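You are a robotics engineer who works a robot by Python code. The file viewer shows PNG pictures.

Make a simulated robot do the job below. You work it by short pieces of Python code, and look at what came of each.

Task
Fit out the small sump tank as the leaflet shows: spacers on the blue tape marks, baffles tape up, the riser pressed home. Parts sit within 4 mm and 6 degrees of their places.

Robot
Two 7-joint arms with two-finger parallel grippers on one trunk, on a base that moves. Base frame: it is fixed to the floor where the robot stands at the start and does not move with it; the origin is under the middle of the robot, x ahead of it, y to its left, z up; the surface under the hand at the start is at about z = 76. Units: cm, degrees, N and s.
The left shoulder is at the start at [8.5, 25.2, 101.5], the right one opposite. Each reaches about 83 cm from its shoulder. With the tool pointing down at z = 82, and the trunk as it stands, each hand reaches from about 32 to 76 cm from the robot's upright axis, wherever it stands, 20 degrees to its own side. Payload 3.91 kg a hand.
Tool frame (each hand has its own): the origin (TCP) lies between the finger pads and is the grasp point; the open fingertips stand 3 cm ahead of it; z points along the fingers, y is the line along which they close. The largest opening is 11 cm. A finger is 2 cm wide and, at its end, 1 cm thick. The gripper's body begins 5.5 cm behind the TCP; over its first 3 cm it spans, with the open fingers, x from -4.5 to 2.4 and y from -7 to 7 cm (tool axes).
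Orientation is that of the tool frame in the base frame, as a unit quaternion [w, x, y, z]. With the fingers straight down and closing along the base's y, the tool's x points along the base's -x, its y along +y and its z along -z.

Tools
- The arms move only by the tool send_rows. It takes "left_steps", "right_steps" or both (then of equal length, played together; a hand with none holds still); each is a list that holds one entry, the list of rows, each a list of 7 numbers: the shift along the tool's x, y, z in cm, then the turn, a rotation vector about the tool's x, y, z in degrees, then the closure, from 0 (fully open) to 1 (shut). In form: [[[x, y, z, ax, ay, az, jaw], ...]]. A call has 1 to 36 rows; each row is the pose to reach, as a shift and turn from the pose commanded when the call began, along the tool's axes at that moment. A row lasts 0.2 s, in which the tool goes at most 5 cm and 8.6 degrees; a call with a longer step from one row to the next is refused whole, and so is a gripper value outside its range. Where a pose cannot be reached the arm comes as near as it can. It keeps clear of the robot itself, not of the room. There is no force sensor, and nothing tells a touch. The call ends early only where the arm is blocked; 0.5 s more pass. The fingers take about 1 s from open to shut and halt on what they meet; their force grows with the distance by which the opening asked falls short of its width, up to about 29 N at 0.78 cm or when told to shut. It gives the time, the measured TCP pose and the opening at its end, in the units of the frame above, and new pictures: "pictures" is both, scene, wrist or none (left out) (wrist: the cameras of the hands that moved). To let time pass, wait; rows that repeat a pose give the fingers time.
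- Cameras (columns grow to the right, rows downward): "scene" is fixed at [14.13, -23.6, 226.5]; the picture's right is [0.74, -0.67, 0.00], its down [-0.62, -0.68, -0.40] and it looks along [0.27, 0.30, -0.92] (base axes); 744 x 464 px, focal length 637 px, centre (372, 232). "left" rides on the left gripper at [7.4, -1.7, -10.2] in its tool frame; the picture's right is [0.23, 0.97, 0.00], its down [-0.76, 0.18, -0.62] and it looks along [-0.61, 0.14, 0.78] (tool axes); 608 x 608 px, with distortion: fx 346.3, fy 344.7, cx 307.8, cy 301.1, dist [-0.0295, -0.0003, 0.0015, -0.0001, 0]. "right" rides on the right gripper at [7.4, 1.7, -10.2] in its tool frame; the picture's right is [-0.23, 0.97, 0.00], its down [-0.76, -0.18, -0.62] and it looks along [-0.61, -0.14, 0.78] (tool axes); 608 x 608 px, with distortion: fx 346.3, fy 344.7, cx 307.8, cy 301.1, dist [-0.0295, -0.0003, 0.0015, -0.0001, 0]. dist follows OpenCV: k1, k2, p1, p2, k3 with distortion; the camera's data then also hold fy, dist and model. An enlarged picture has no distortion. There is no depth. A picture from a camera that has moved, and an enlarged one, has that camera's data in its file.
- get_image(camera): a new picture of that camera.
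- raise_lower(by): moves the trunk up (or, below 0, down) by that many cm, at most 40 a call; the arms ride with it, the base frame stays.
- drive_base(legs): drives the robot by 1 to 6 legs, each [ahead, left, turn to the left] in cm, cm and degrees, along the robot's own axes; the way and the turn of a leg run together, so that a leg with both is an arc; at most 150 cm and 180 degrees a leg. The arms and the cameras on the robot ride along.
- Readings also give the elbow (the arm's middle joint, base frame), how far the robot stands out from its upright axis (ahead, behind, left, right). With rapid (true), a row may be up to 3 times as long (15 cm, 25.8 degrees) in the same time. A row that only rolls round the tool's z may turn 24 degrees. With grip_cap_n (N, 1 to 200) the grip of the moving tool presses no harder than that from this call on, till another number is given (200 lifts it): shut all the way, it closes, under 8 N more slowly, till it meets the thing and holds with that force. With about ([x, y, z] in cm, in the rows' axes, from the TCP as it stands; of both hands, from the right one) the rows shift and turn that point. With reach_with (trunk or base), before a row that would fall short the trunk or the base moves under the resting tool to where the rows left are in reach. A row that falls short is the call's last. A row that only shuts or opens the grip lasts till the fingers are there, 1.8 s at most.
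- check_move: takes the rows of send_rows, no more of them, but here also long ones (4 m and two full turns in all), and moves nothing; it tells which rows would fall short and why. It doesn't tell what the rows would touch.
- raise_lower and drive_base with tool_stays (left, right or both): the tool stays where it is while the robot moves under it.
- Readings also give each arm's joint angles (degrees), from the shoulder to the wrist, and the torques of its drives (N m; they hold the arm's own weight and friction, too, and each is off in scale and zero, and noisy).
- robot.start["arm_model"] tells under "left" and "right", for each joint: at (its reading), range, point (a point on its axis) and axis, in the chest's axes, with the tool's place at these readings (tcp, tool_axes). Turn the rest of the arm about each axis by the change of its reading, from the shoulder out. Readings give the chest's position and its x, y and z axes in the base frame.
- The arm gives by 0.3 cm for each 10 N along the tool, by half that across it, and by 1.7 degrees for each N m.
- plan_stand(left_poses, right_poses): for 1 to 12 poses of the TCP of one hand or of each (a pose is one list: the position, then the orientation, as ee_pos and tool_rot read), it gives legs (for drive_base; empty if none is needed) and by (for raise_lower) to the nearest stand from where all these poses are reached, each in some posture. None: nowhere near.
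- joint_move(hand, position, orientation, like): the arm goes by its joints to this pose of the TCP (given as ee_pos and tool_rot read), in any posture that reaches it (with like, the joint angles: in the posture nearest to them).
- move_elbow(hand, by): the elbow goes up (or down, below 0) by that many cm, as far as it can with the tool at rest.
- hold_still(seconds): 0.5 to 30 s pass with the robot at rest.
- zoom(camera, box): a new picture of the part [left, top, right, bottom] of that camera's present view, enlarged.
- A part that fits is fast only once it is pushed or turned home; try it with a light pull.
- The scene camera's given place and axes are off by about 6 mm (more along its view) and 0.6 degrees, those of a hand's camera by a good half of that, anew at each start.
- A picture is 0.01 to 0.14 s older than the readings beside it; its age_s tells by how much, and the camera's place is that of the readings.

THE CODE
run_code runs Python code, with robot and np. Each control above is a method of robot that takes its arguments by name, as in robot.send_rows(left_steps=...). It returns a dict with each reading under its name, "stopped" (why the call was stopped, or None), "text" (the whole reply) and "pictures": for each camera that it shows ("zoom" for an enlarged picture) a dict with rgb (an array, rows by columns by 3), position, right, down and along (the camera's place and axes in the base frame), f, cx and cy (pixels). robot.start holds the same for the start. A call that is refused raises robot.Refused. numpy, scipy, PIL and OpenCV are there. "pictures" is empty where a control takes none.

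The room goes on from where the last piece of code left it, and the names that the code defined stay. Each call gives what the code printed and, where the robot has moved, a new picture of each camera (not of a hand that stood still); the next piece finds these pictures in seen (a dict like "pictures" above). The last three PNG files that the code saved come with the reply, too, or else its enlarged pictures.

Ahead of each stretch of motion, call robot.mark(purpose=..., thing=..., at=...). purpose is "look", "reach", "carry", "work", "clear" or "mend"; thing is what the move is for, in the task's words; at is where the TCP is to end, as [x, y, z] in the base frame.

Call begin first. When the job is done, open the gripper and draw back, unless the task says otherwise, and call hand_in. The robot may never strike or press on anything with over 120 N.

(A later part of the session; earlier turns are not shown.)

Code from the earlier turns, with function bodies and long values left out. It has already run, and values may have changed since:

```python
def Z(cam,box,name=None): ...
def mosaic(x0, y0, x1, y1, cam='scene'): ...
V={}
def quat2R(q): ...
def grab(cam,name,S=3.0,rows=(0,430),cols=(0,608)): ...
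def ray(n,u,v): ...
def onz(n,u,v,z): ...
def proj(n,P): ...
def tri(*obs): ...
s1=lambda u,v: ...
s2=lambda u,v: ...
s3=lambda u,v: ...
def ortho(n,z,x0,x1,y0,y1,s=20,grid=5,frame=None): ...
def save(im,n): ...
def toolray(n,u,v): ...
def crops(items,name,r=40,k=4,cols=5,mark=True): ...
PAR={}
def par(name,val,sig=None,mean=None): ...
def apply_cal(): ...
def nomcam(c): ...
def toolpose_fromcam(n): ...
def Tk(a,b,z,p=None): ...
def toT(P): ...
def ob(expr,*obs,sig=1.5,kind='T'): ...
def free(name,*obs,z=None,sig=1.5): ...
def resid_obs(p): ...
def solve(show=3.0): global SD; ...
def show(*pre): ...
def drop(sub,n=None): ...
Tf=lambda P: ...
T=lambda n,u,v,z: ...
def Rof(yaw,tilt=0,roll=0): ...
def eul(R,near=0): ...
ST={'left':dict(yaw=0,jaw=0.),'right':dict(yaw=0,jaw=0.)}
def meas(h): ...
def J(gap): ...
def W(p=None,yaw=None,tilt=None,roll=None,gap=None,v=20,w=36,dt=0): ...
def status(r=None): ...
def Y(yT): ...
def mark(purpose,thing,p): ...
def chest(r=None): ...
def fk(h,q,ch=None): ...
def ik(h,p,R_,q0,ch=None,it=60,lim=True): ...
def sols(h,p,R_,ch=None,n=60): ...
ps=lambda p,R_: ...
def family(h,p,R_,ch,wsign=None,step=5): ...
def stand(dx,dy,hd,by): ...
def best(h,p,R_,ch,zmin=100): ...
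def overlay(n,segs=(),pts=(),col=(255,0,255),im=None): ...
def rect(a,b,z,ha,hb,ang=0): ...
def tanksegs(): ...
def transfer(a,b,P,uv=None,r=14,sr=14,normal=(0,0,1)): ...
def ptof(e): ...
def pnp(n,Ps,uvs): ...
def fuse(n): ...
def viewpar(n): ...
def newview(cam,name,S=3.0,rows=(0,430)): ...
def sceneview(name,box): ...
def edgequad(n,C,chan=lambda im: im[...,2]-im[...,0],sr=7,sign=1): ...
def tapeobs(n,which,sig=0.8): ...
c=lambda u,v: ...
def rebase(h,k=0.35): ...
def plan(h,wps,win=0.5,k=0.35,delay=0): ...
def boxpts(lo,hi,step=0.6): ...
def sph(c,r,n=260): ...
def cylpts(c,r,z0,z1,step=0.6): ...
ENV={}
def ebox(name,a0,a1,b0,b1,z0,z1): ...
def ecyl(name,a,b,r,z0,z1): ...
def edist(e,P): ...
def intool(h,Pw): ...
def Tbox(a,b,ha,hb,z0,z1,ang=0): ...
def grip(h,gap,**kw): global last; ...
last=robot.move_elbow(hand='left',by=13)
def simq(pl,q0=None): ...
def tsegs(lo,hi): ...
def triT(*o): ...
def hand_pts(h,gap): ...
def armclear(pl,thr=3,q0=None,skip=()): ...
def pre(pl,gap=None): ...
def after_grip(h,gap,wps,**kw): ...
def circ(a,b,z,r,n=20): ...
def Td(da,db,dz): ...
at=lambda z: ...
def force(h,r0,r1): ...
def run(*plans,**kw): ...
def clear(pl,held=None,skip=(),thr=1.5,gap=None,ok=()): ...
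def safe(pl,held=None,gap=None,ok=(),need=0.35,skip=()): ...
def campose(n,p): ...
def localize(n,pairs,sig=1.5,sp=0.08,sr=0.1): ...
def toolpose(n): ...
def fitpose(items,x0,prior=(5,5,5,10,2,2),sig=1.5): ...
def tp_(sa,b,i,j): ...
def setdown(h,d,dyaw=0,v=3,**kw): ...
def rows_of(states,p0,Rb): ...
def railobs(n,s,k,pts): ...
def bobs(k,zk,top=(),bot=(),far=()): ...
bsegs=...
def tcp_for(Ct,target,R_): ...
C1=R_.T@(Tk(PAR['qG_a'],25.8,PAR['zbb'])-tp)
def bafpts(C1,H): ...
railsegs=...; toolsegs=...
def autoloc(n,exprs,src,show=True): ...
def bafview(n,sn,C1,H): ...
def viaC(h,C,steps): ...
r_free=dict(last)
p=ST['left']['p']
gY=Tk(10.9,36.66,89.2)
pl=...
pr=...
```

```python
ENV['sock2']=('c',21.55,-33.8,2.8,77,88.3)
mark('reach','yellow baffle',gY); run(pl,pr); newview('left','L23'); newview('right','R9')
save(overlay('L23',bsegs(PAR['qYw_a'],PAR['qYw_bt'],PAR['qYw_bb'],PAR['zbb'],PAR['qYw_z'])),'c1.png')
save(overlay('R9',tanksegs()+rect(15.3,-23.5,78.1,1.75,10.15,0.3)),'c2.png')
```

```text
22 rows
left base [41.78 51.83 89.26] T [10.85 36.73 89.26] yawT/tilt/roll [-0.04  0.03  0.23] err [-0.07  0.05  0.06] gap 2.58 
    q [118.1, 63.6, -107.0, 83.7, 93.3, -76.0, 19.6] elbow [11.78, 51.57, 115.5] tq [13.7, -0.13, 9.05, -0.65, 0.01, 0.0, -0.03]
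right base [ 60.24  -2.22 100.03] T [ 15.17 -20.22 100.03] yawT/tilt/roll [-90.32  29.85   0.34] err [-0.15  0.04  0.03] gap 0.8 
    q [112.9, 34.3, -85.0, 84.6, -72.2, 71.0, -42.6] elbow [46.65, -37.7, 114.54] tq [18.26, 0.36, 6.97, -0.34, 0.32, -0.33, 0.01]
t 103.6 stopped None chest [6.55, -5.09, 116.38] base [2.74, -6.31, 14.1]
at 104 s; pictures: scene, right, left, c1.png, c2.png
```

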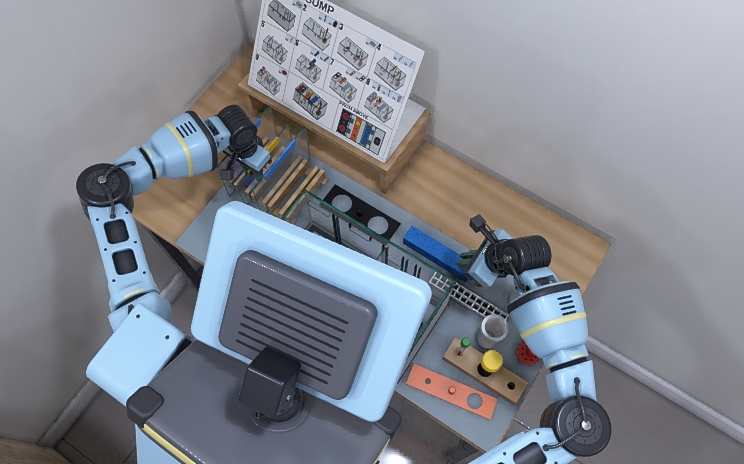

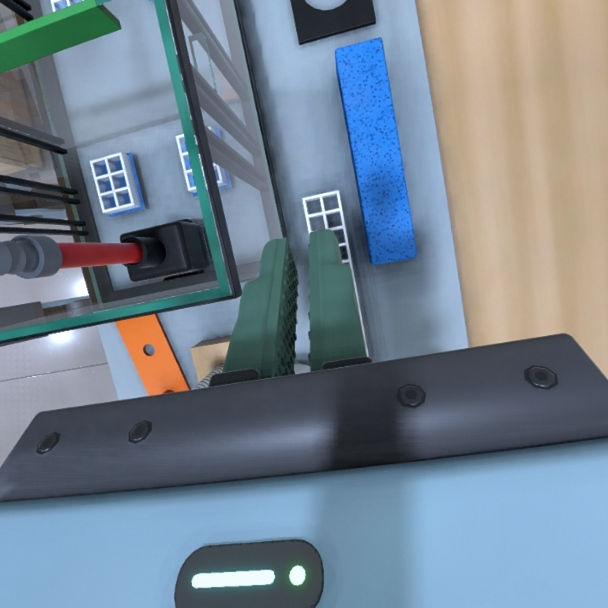

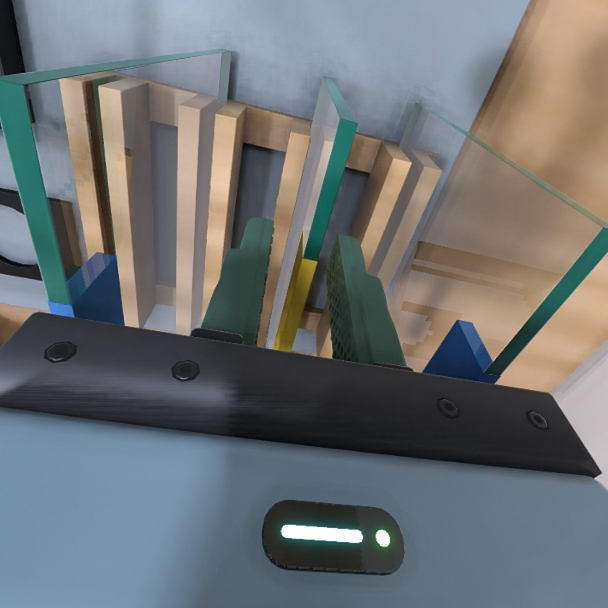

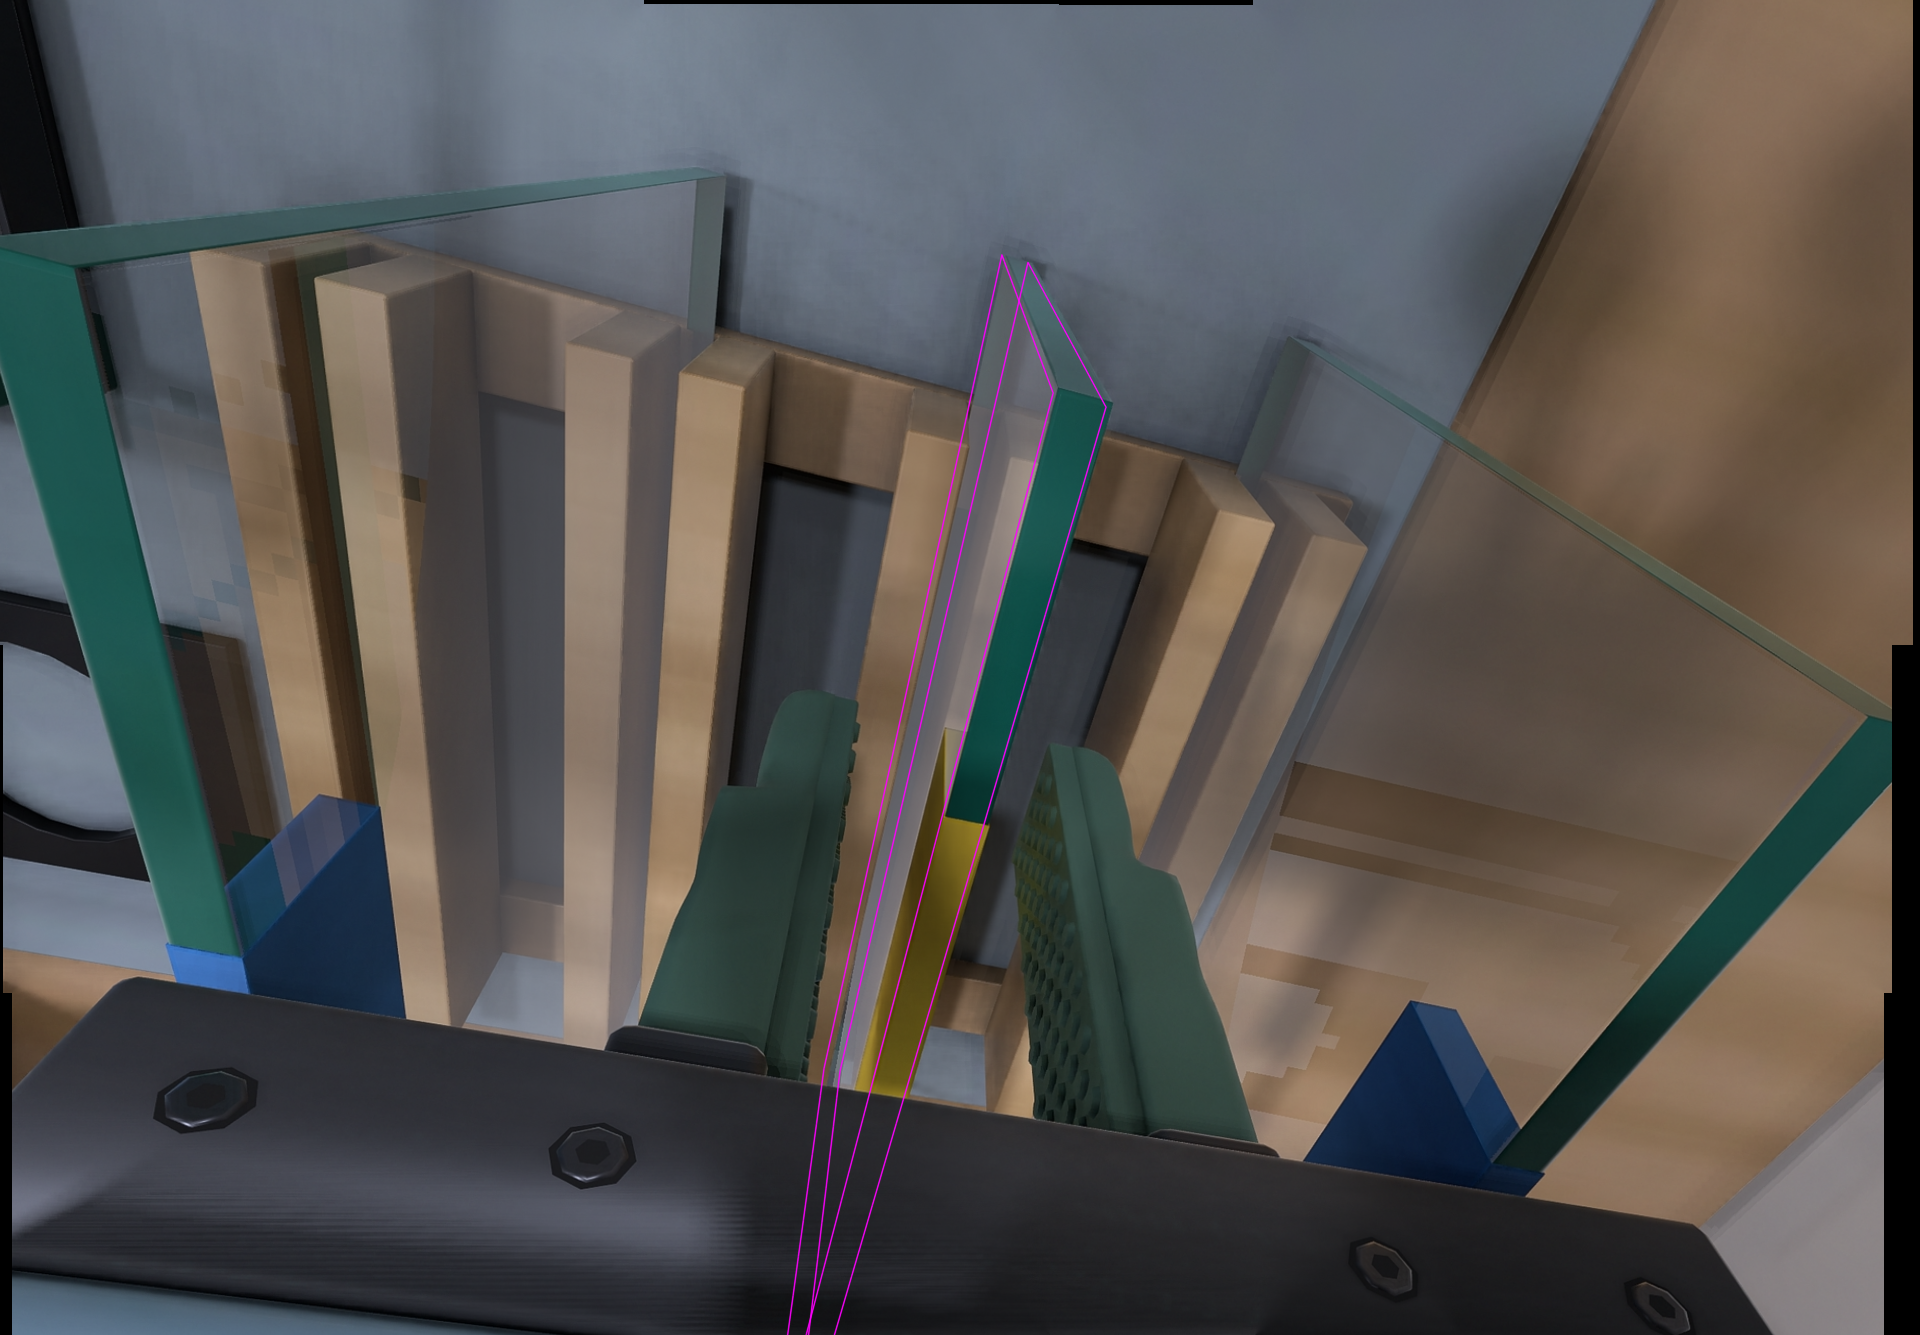

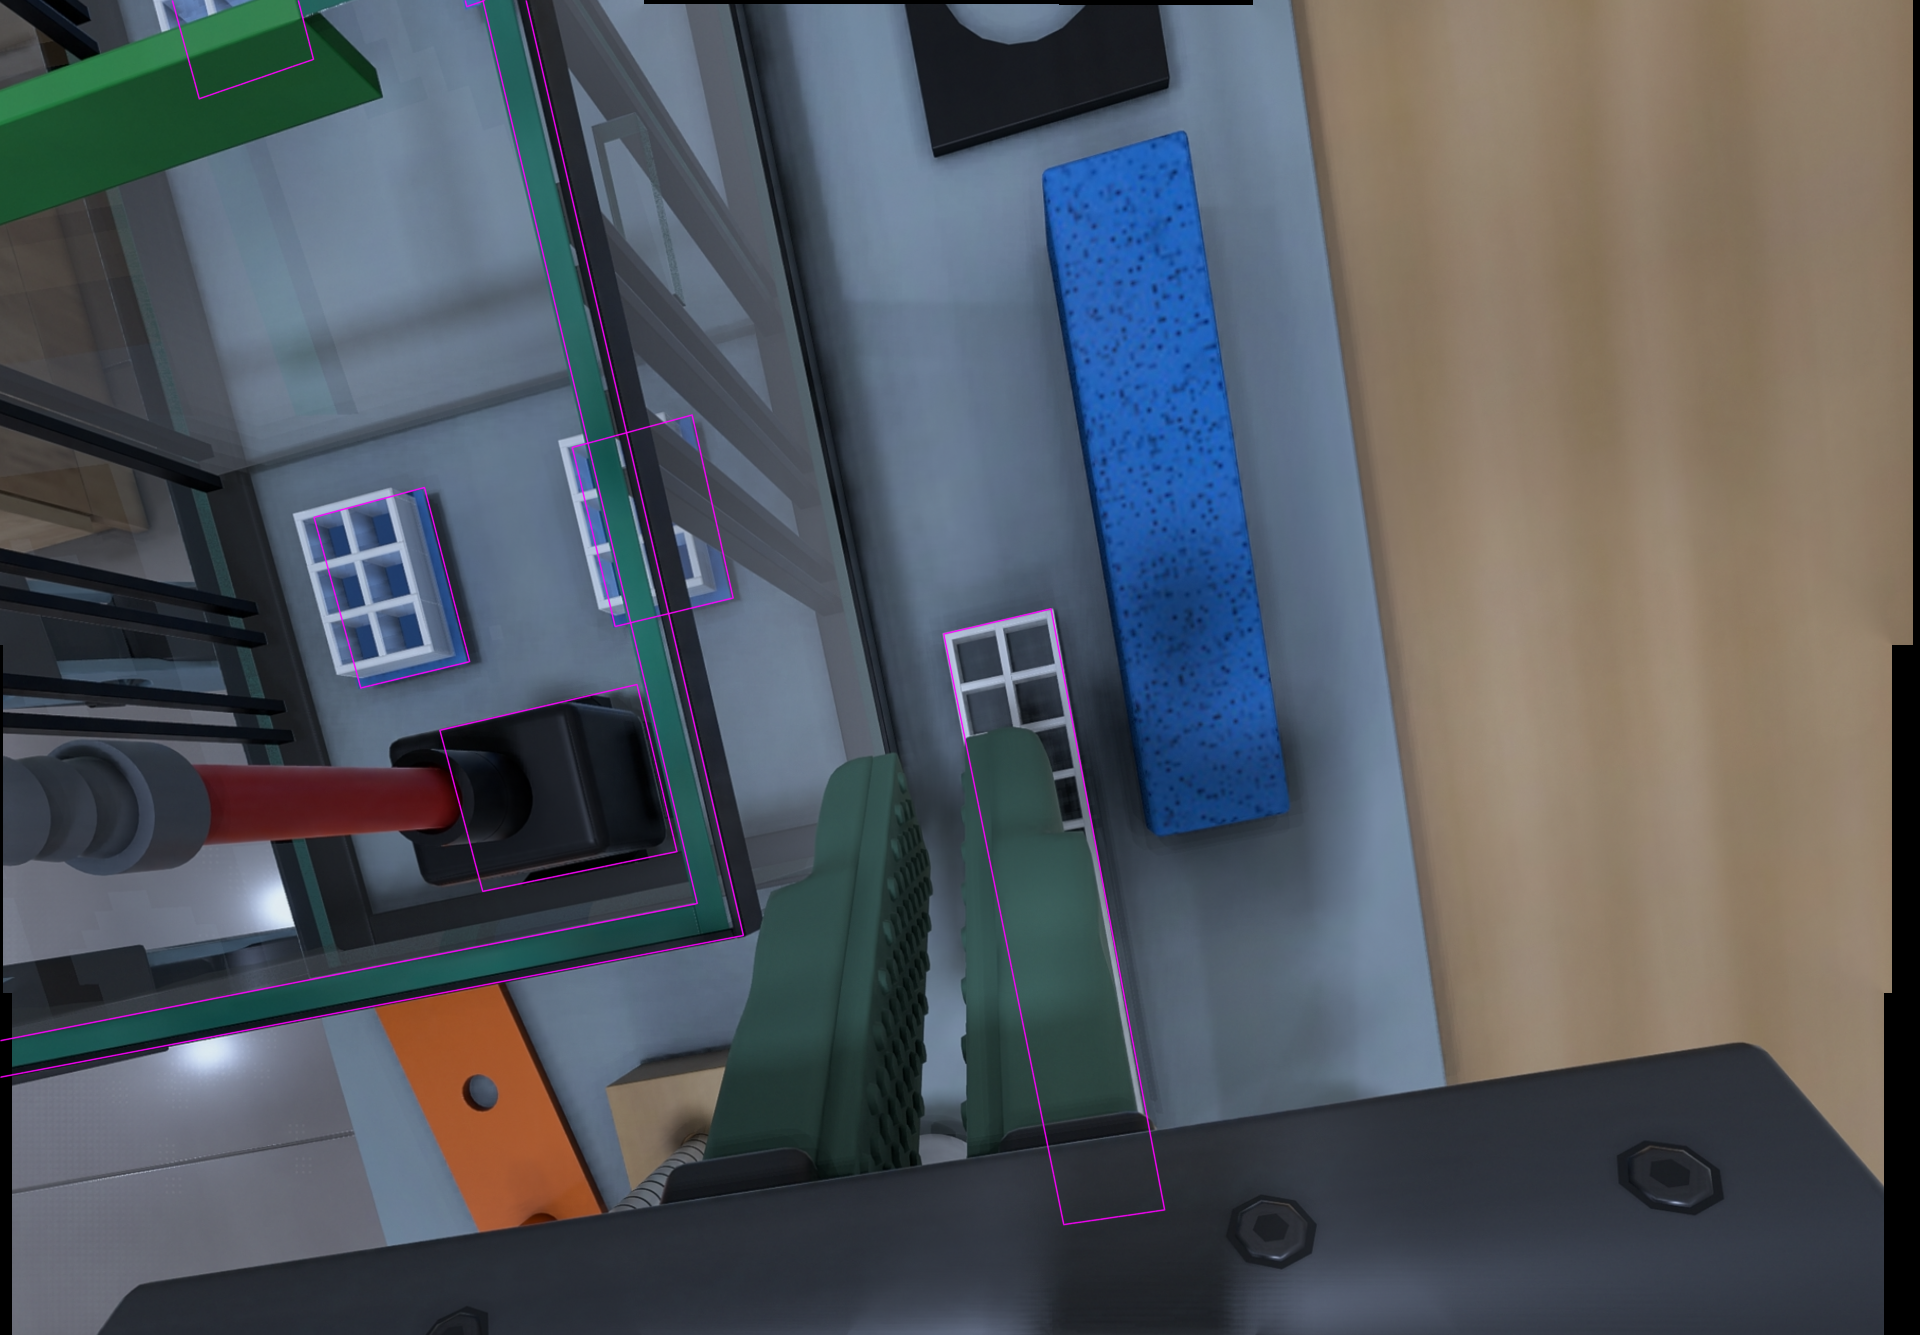

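```python
localize('L23',[('(qYw_a,qYw_bb,zbb)',(1016,259)),('(qYw_a,qYw_bt,qYw_z)',(1085,394)),('(qB2_a,qB2_bb,zbb)',(712,171)),('(qB1_a,qB1_bb,zbb)',(1300,340)),('(qB2_a,qB2_bt,qB_z)',(30,255))])
g=grip('left',0)
tp,R_=toolpose('L23')
C1=R_.T@(Tk(PAR['qYw_a'],36.66,PAR['zbb'])-tp); C1[1]=0; print('C1',C1); Hb=12.0
held=bafpts(C1,Hb)
hov=tcp_for(C1,Tk(-10.49+0.42,PAR['sl3'],95.87+0.9),Rof(Y(0),-2.6)); print(toT(hov))
p=ST['left']['p']; ENV.pop('bafY')
pl=plan('left',[W(p+[0,0,4],v=8),W(p+[0,0,22],v=20),W(hov+[0,0,2.8],Y(0),-2.6,0,v=22),W(hov,v=6)],k=0)
if 0.2<g<0.7 and safe(pl,held,g,ok=('held-rack','held-table')):
    mark('carry','yellow baffle',hov-[0,0,18.5]); run(pl); newview('left','L24'); newview('right','R10'); sceneview('S8',(365,210,435,280))
    bafview('L24','S8',C1,Hb)
    S=tanksegs()+railsegs()+toolsegs('L24',tsegs([C1[0]-20.81,-.24,C1[2]-Hb],[C1[0],.24,C1[2]]))
    save(overlay('L24',S),'c2.png'); save(overlay('R10',S)[:1000,:1000],'c3.png')
```

```text
L23 corr [ 0.07 -0.02  0.04 -0.08  0.12  0.02] res px [1.7 1.3 0.3 2.  0.1] TCP [10.81 36.64 89.34] cmd [10.9  36.66 89.2 ]
left gap 0.5 stopped None
C1 [ 5.79  0.   11.64]
[ -4.82 -11.23 108.66]
left 23 rows; clearance: held-rack -2.23@0.5, held-table 0.76@0.0, body-bafB2 1.0@0.0, body-bafB1 1.0@0.0, held-wallN 1.1@23.0
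  arm: clear | margin [27. 35. 40. 30. 50. 12. 77.] elbow z min 116 end [141.  12. -94. 109. 112. -84.  95.  -6.  20. 130.]
23 rows
left base [ 38.57   1.38 108.62] T [ -4.91 -11.3  108.62] yawT/tilt/roll [ 0.07 -2.53  0.09] err [-0.07 -0.1  -0.04] gap 0.5 
    q [141.9, 12.2, -94.0, 109.2, 112.7, -83.7, 95.3] elbow [29.89, 30.76, 130.03] tq [15.06, 3.28, 9.32, -3.78, -0.4, 0.09, 0.0]
right base [60.26 -2.09 99.96] T [ 15.22 -20.1   99.96] yawT/tilt/roll [-90.08  30.11   0.16] err [-0.13  0.17 -0.04] gap 0.8 
    q [113.3, 34.3, -84.8, 84.6, -72.0, 71.2, -42.6] elbow [46.87, -37.67, 114.19] tq [17.71, 0.82, 7.22, 0.43, 0.26, -0.38, -0.05]
t 109.3 stopped None chest [6.66, -5.18, 115.97] base [2.74, -6.31, 14.1]
6.00015688735488 365.00018303046147 209.98390900771344
C1 [-10.12 -11.32  96.81] C2 [ 10.67 -11.3   97.72]
at 109 s; pictures: scene, left, c1.png, c2.png, c3.png
```

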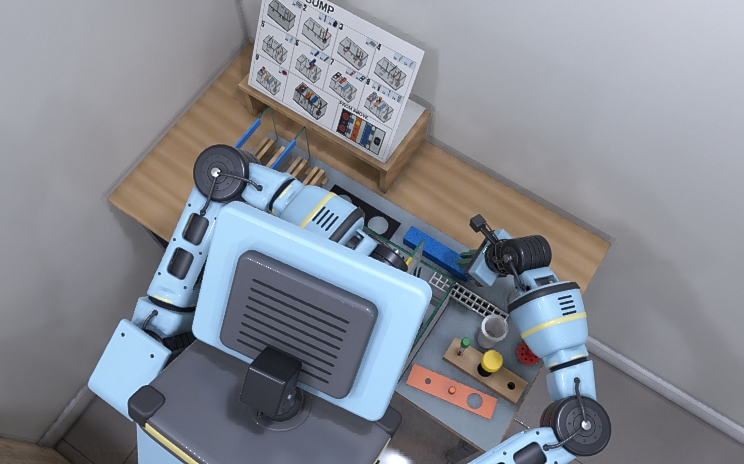

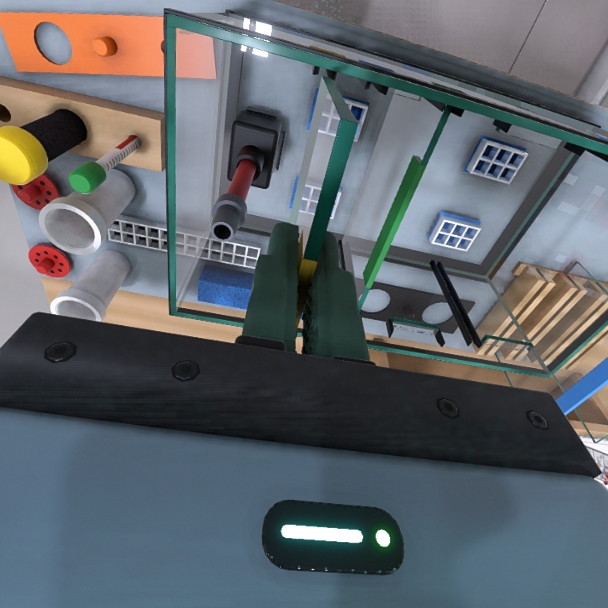

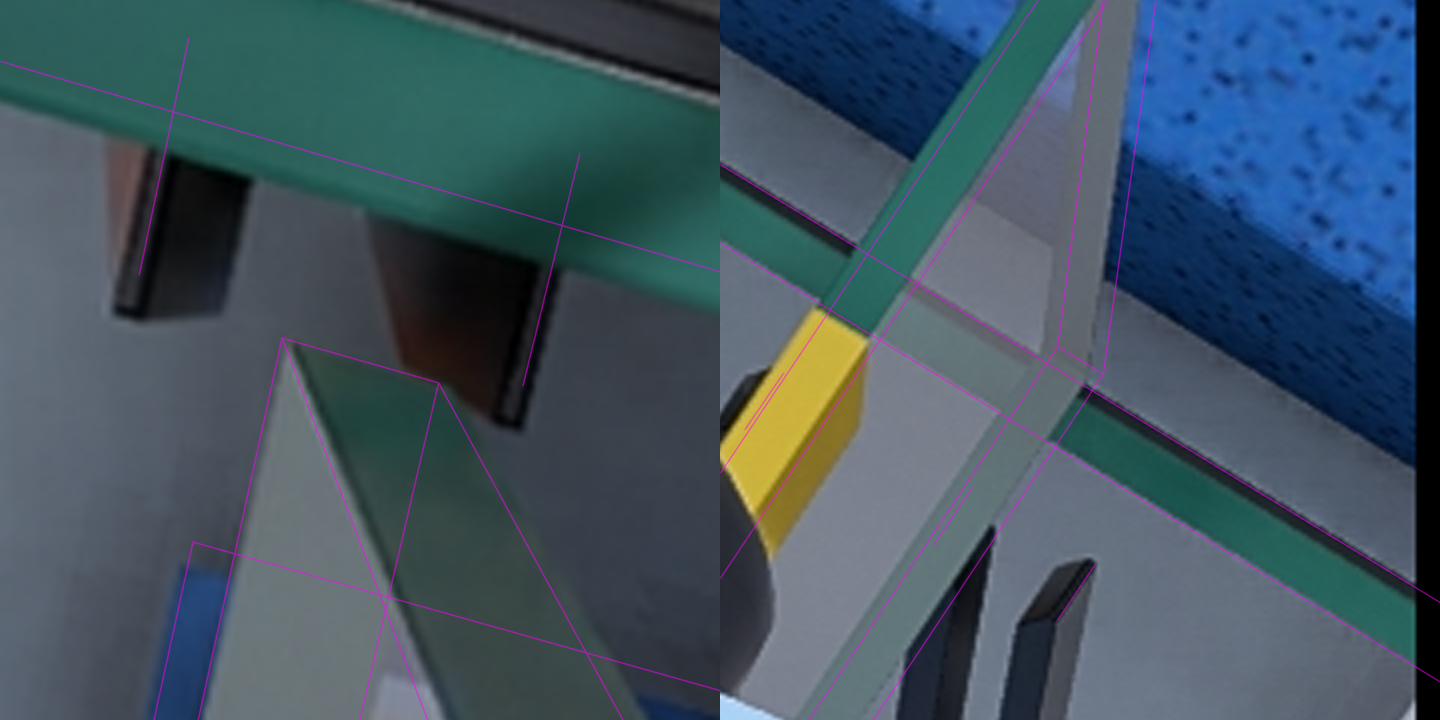

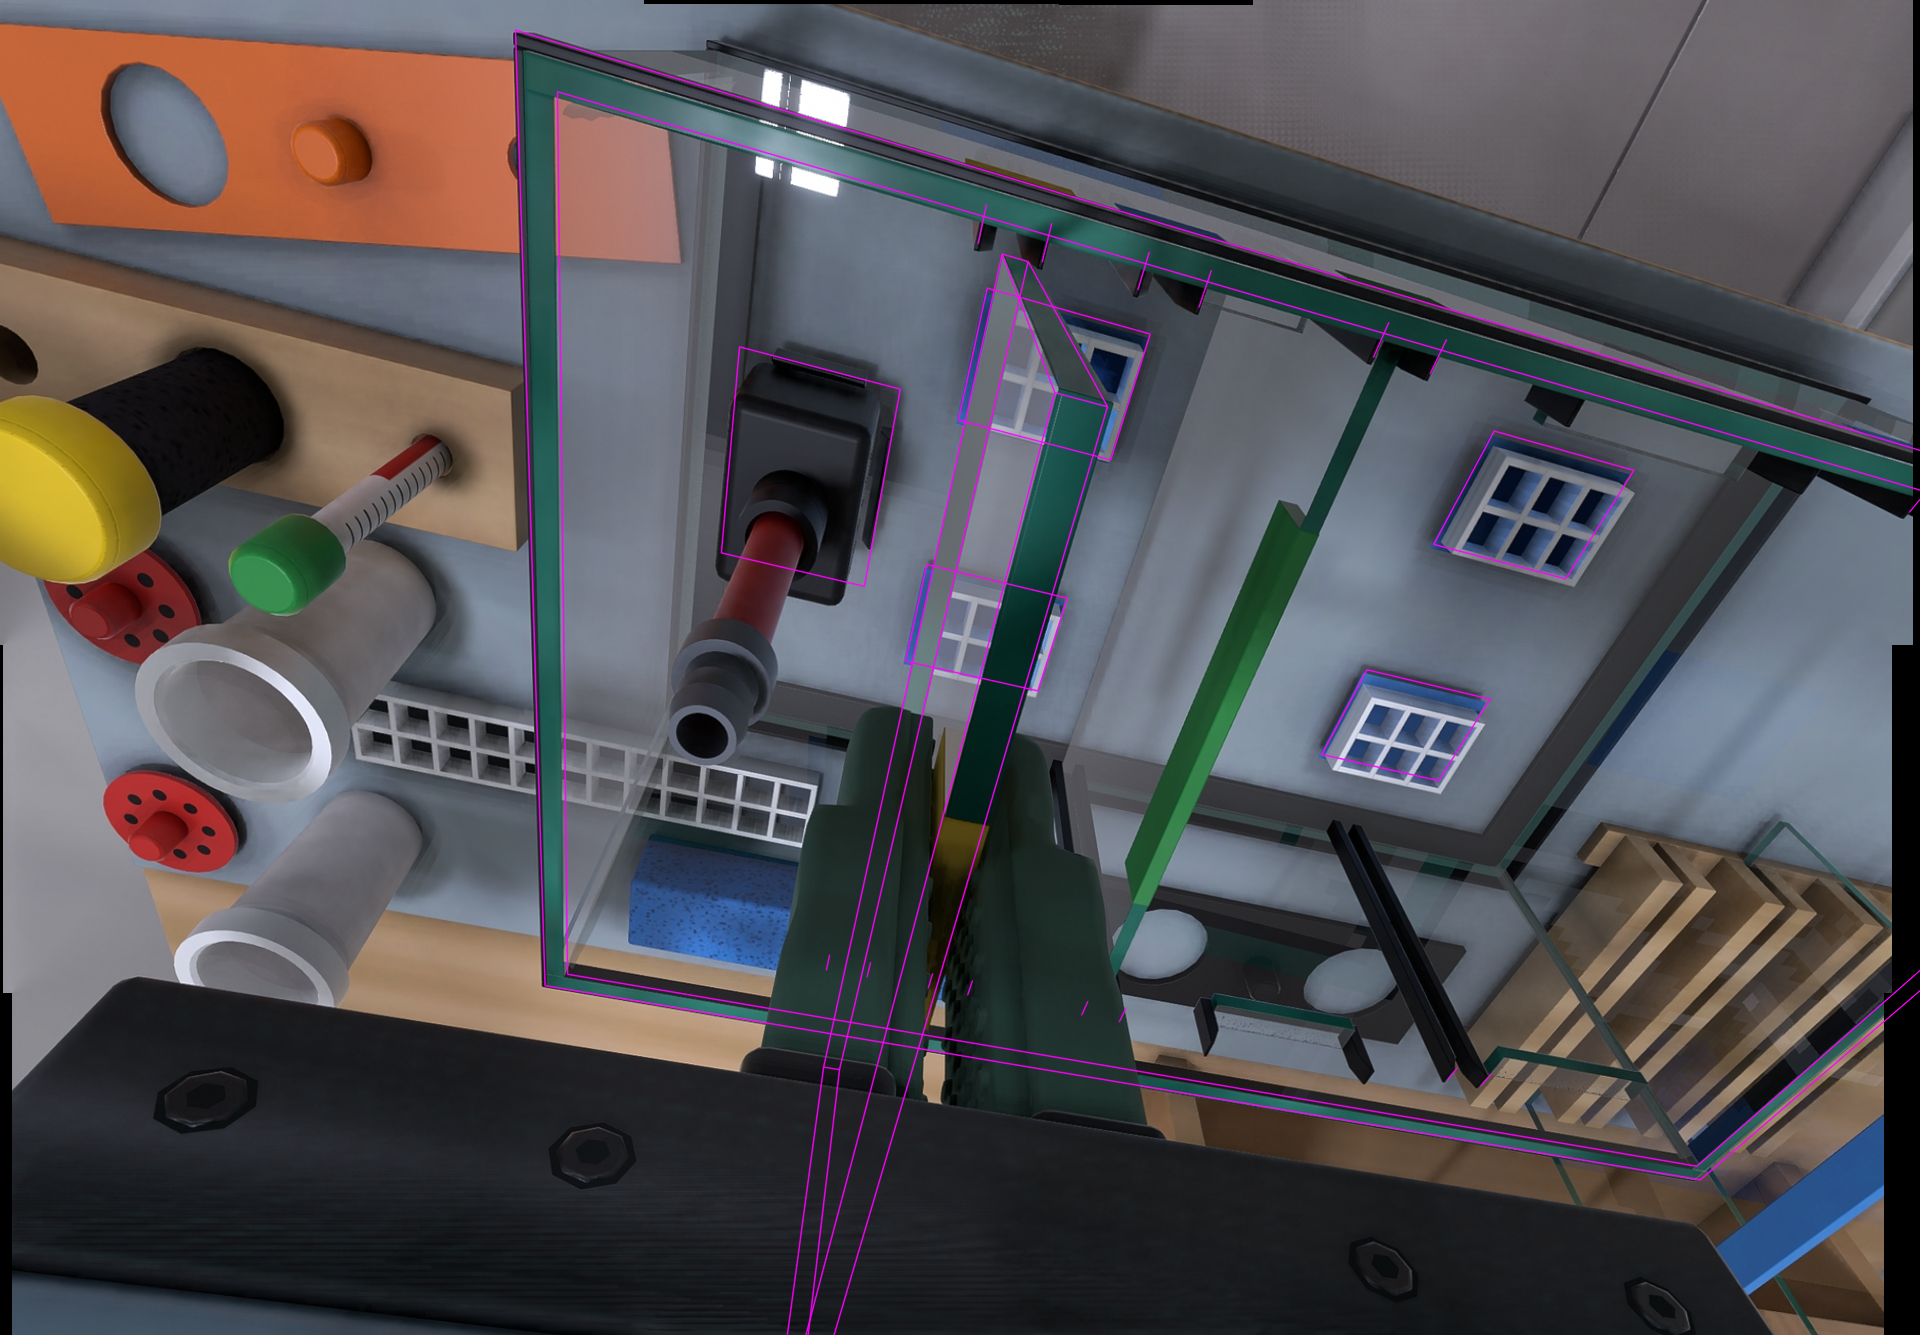

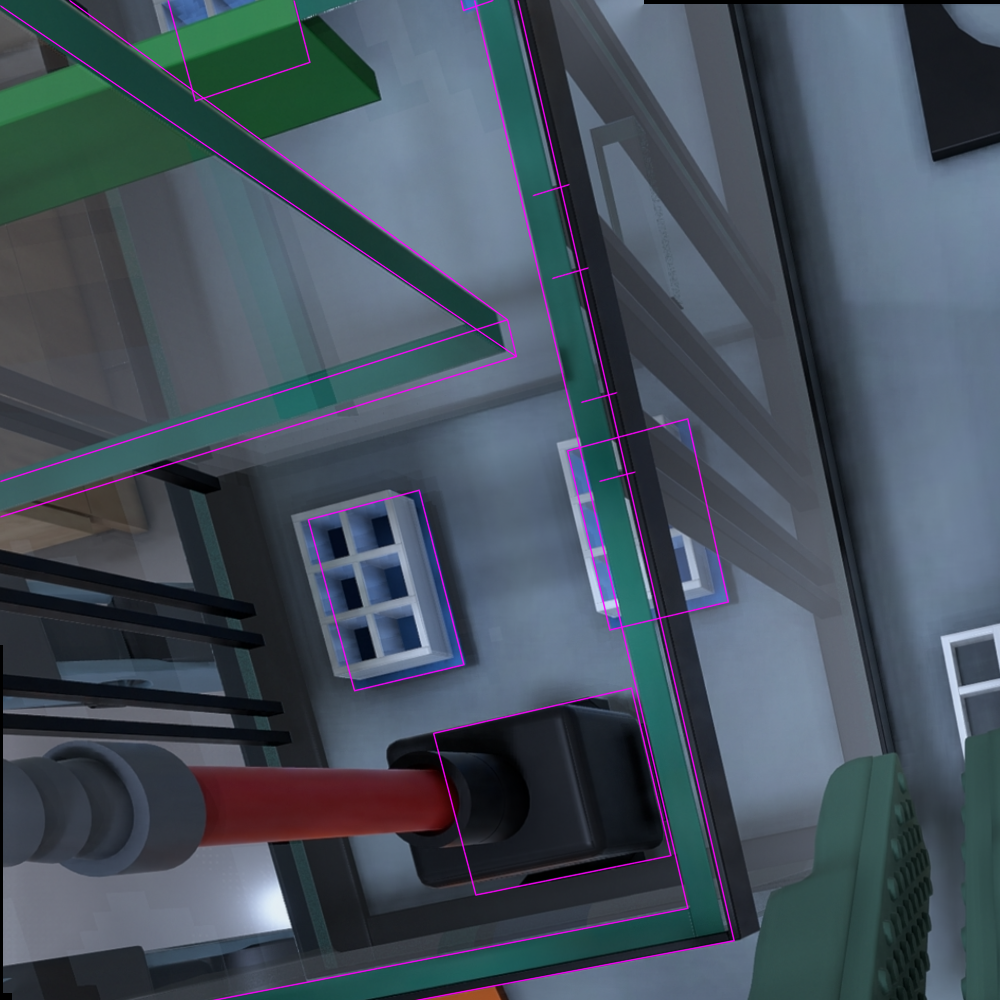

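```python
r_free=dict(last)
pl=plan('left',viaC('left',C1,[((0.0,0.05,-1.15),-2.6,3),((-0.31,0.05,-1.5),-2.6,1.3),((-0.30,0.05,-2.3),-2.1,2.5),((-0.21,0.05,-5.0),-0.15,4)]),k=0,win=0.25)
run(pl); print('force',force('left',r_free,last))
newview('left','L25'); sceneview('S9',(365,210,435,280))
bafview('L25','S9',C1,Hb)
```

```text
11 rows
left base [ 38.79   1.6  103.38] T [ -4.64 -11.15 103.38] yawT/tilt/roll [ 0.18 -0.1   0.13] err [-0.12 -0.   -0.04] gap 0.5 
    q [136.3, 11.8, -98.2, 110.3, 108.4, -79.6, 95.6] elbow [31.11, 31.26, 126.9] tq [14.74, 1.57, 9.69, -3.18, -0.1, -0.02, -0.01]
right base [60.25 -2.08 99.97] T [ 15.21 -20.09  99.97] yawT/tilt/roll [-90.08  30.11   0.16] err [-0.14  0.18 -0.03] gap 0.8 
    q [112.9, 34.2, -84.9, 84.5, -72.1, 71.0, -42.8] elbow [46.74, -37.57, 114.66] tq [18.12, 1.67, 6.73, 0.06, 0.28, -0.3, -0.16]
t 111.8 stopped None chest [6.52, -5.28, 116.2] base [2.74, -6.31, 14.1]
force [-2.05 -2.74 -0.62]
6.00015688735488 365.00018303046147 209.98390900771344
C1 [-10.38 -11.26  91.8 ] C2 [ 10.43 -11.2   91.82]
at 112 s; pictures: scene, left, c1.png
```

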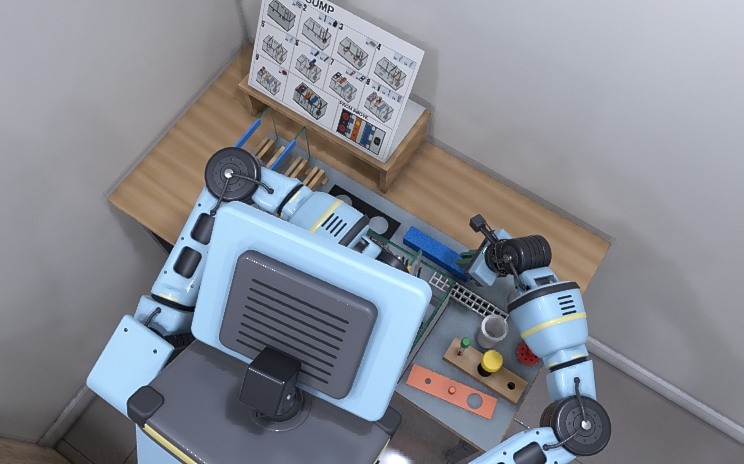

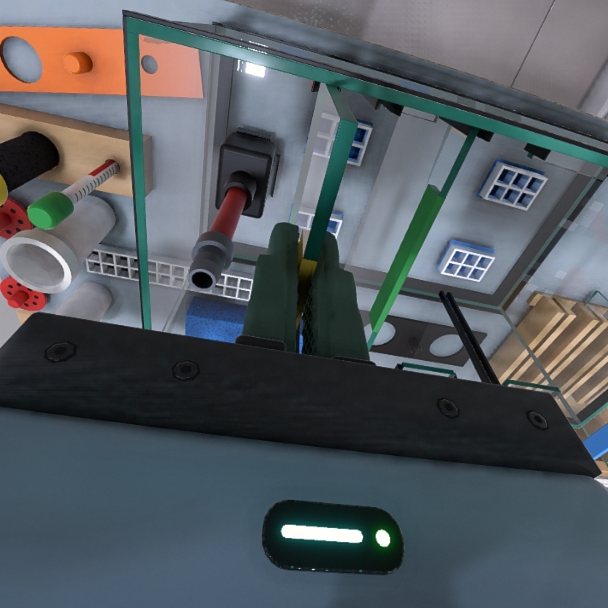

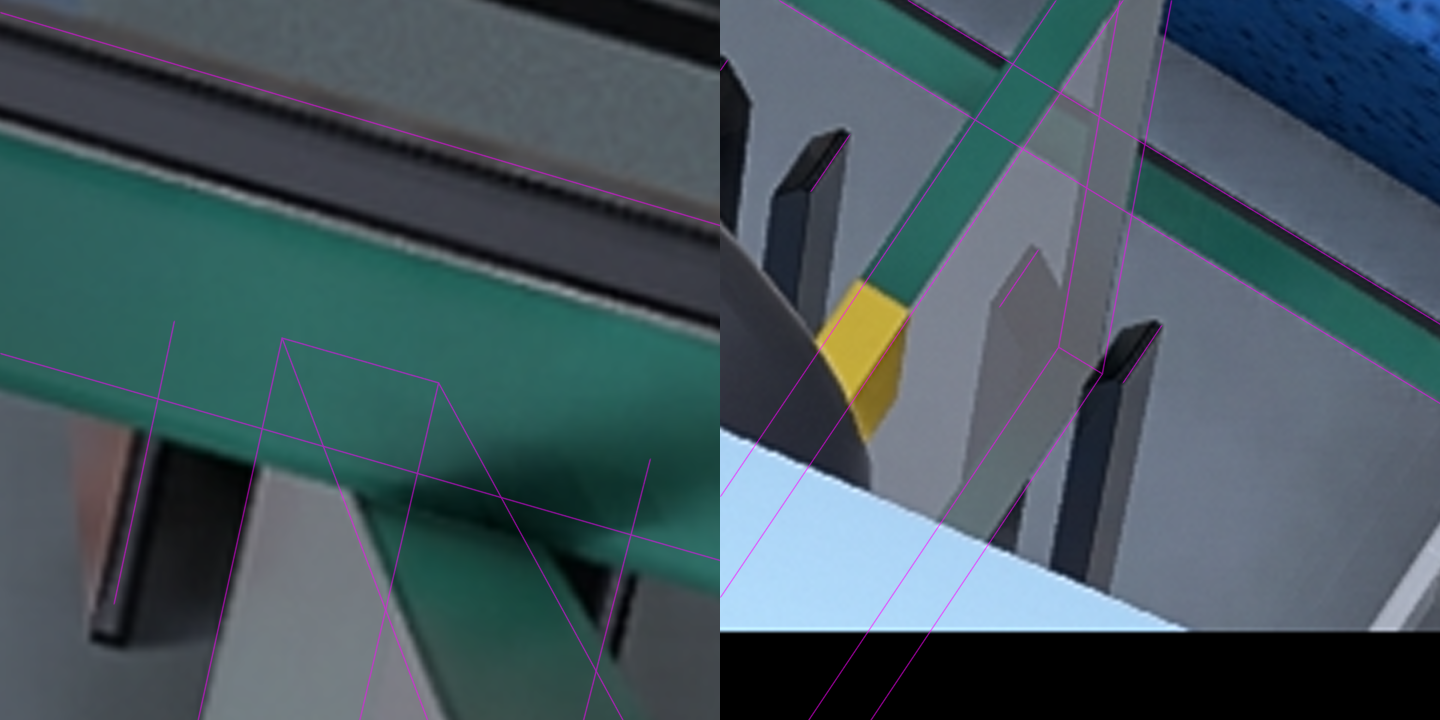

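```python
pl=plan('left',viaC('left',C1,[((0.03,0,-3),-0.15,8),((0.03,-0.02,-12.6),-0.15,10),((0.03,-0.02,-13.9),-0.15,3)]),k=0,win=0.4)
if safe(pl,gap=0.5):
    run(pl); print('force',force('left',r_free,last))
    newview('left','L26'); tp,R_=toolpose('L26'); print('C1',toT(tp+R_@C1)); save(V['L26']['rgb'][:1100,300:1700],'c2.png')
    if abs(last['left_ee_pos'][2]-ST['left']['p'][2])<0.3:
        ebox('tY',-10.4,10.4,-11.47,-10.97,77.9,90.0)
        p=ST['left']['p']; gB=Tk(12.4,31.2,92.7)
        pl=after_grip('left',2.2,[W(p+[0,0,5],v=14),W(p+[0,0,10],v=20),W(Tk(-3.5,-7,102.5),v=22),W(Tk(12.4,30,102.5),Y(0),0,0,gap=2.6,v=22),W(Tk(12.4,31.1,99),v=14),W(Tk(12.4,31.1,96),v=14),W(gB,v=9)],k=0)
        if safe(pl,ok=('fing-tY',)):
            mark('reach','blue baffle',gB); run(pl); newview('left','L27')
            save(overlay('L27',bsegs(PAR['qB2_a'],PAR['qB2_bt'],PAR['qB2_bb'],PAR['zbb'],PAR['qB_z'])+bsegs(PAR['qB1_a'],PAR['qB1_bt'],PAR['qB1_bb'],PAR['zbb'],PAR['qB_z'])+tanksegs()),'c1.png')
```

```text
left 11 rows; clearance: body-collar 0.93@7.0, body-riser 1.39@11.0
  arm: clear | margin [34. 32. 36. 32. 56. 36. 72.] elbow z min 120 end [ 124.    9. -111.  110.   92.  -69.  100.   -3.   18.  120.]
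11 rows
left base [38.91  1.63 89.46] T [ -4.52 -11.15  89.46] yawT/tilt/roll [ 0.18 -0.1   0.13] err [-0.03  0.04 -0.06] gap 0.5 
    q [124.3, 8.4, -111.1, 110.3, 92.0, -68.4, 100.1] elbow [33.63, 29.92, 119.94] tq [15.3, 0.59, 9.64, -1.03, -0.2, 0.05, -0.06]
right base [60.24 -2.09 99.96] T [ 15.2  -20.1   99.96] yawT/tilt/roll [-90.08  30.11   0.16] err [-0.15  0.17 -0.04] gap 0.8 
    q [112.9, 34.2, -84.9, 84.5, -72.1, 71.0, -42.8] elbow [46.74, -37.57, 114.66] tq [18.3, 1.24, 6.58, 0.03, 0.28, -0.35, -0.06]
t 114.4 stopped None chest [6.51, -5.28, 116.2] base [2.74, -6.31, 14.1]
force [-6.29 -1.84  3.26]
C1 [-10.32 -11.25  77.79]
left 21 rows; clearance: fing-bafB2 0.7@21.0, fing-tY 0.83@3.0, body-collar 0.93@0.0, body-riser 1.39@1.0
  arm: clear | margin [34. 31. 36. 28. 58. 26. 72.] elbow z min 118 end [ 125.   58. -111.   87.   96.  -78.   27.  -16.   42.  118.]
21 rows
left base [44.72 46.77 92.68] T [12.43 31.09 92.68] yawT/tilt/roll [-0.16  0.13  0.1 ] err [ 0.05 -0.1  -0.02] gap 2.57 
    q [126.1, 58.1, -111.6, 86.8, 96.6, -78.2, 27.1] elbow [14.78, 50.38, 117.77] tq [14.67, -2.4, 9.03, -1.33, -0.06, 0.03, -0.03]
right base [60.25 -2.1  99.98] T [ 15.21 -20.11  99.98] yawT/tilt/roll [-90.08  30.11   0.16] err [-0.14  0.16 -0.02] gap 0.8 
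    q [113.3, 34.3, -84.8, 84.7, -72.0, 71.2, -42.6] elbow [46.9, -37.84, 114.46] tq [17.69, 0.92, 7.19, 0.23, 0.26, -0.36, -0.06]
t 119.3 stopped None chest [6.58, -5.2, 116.05] base [2.74, -6.31, 14.1]
at 119 s; pictures: scene, left, c2.png, c1.png
```

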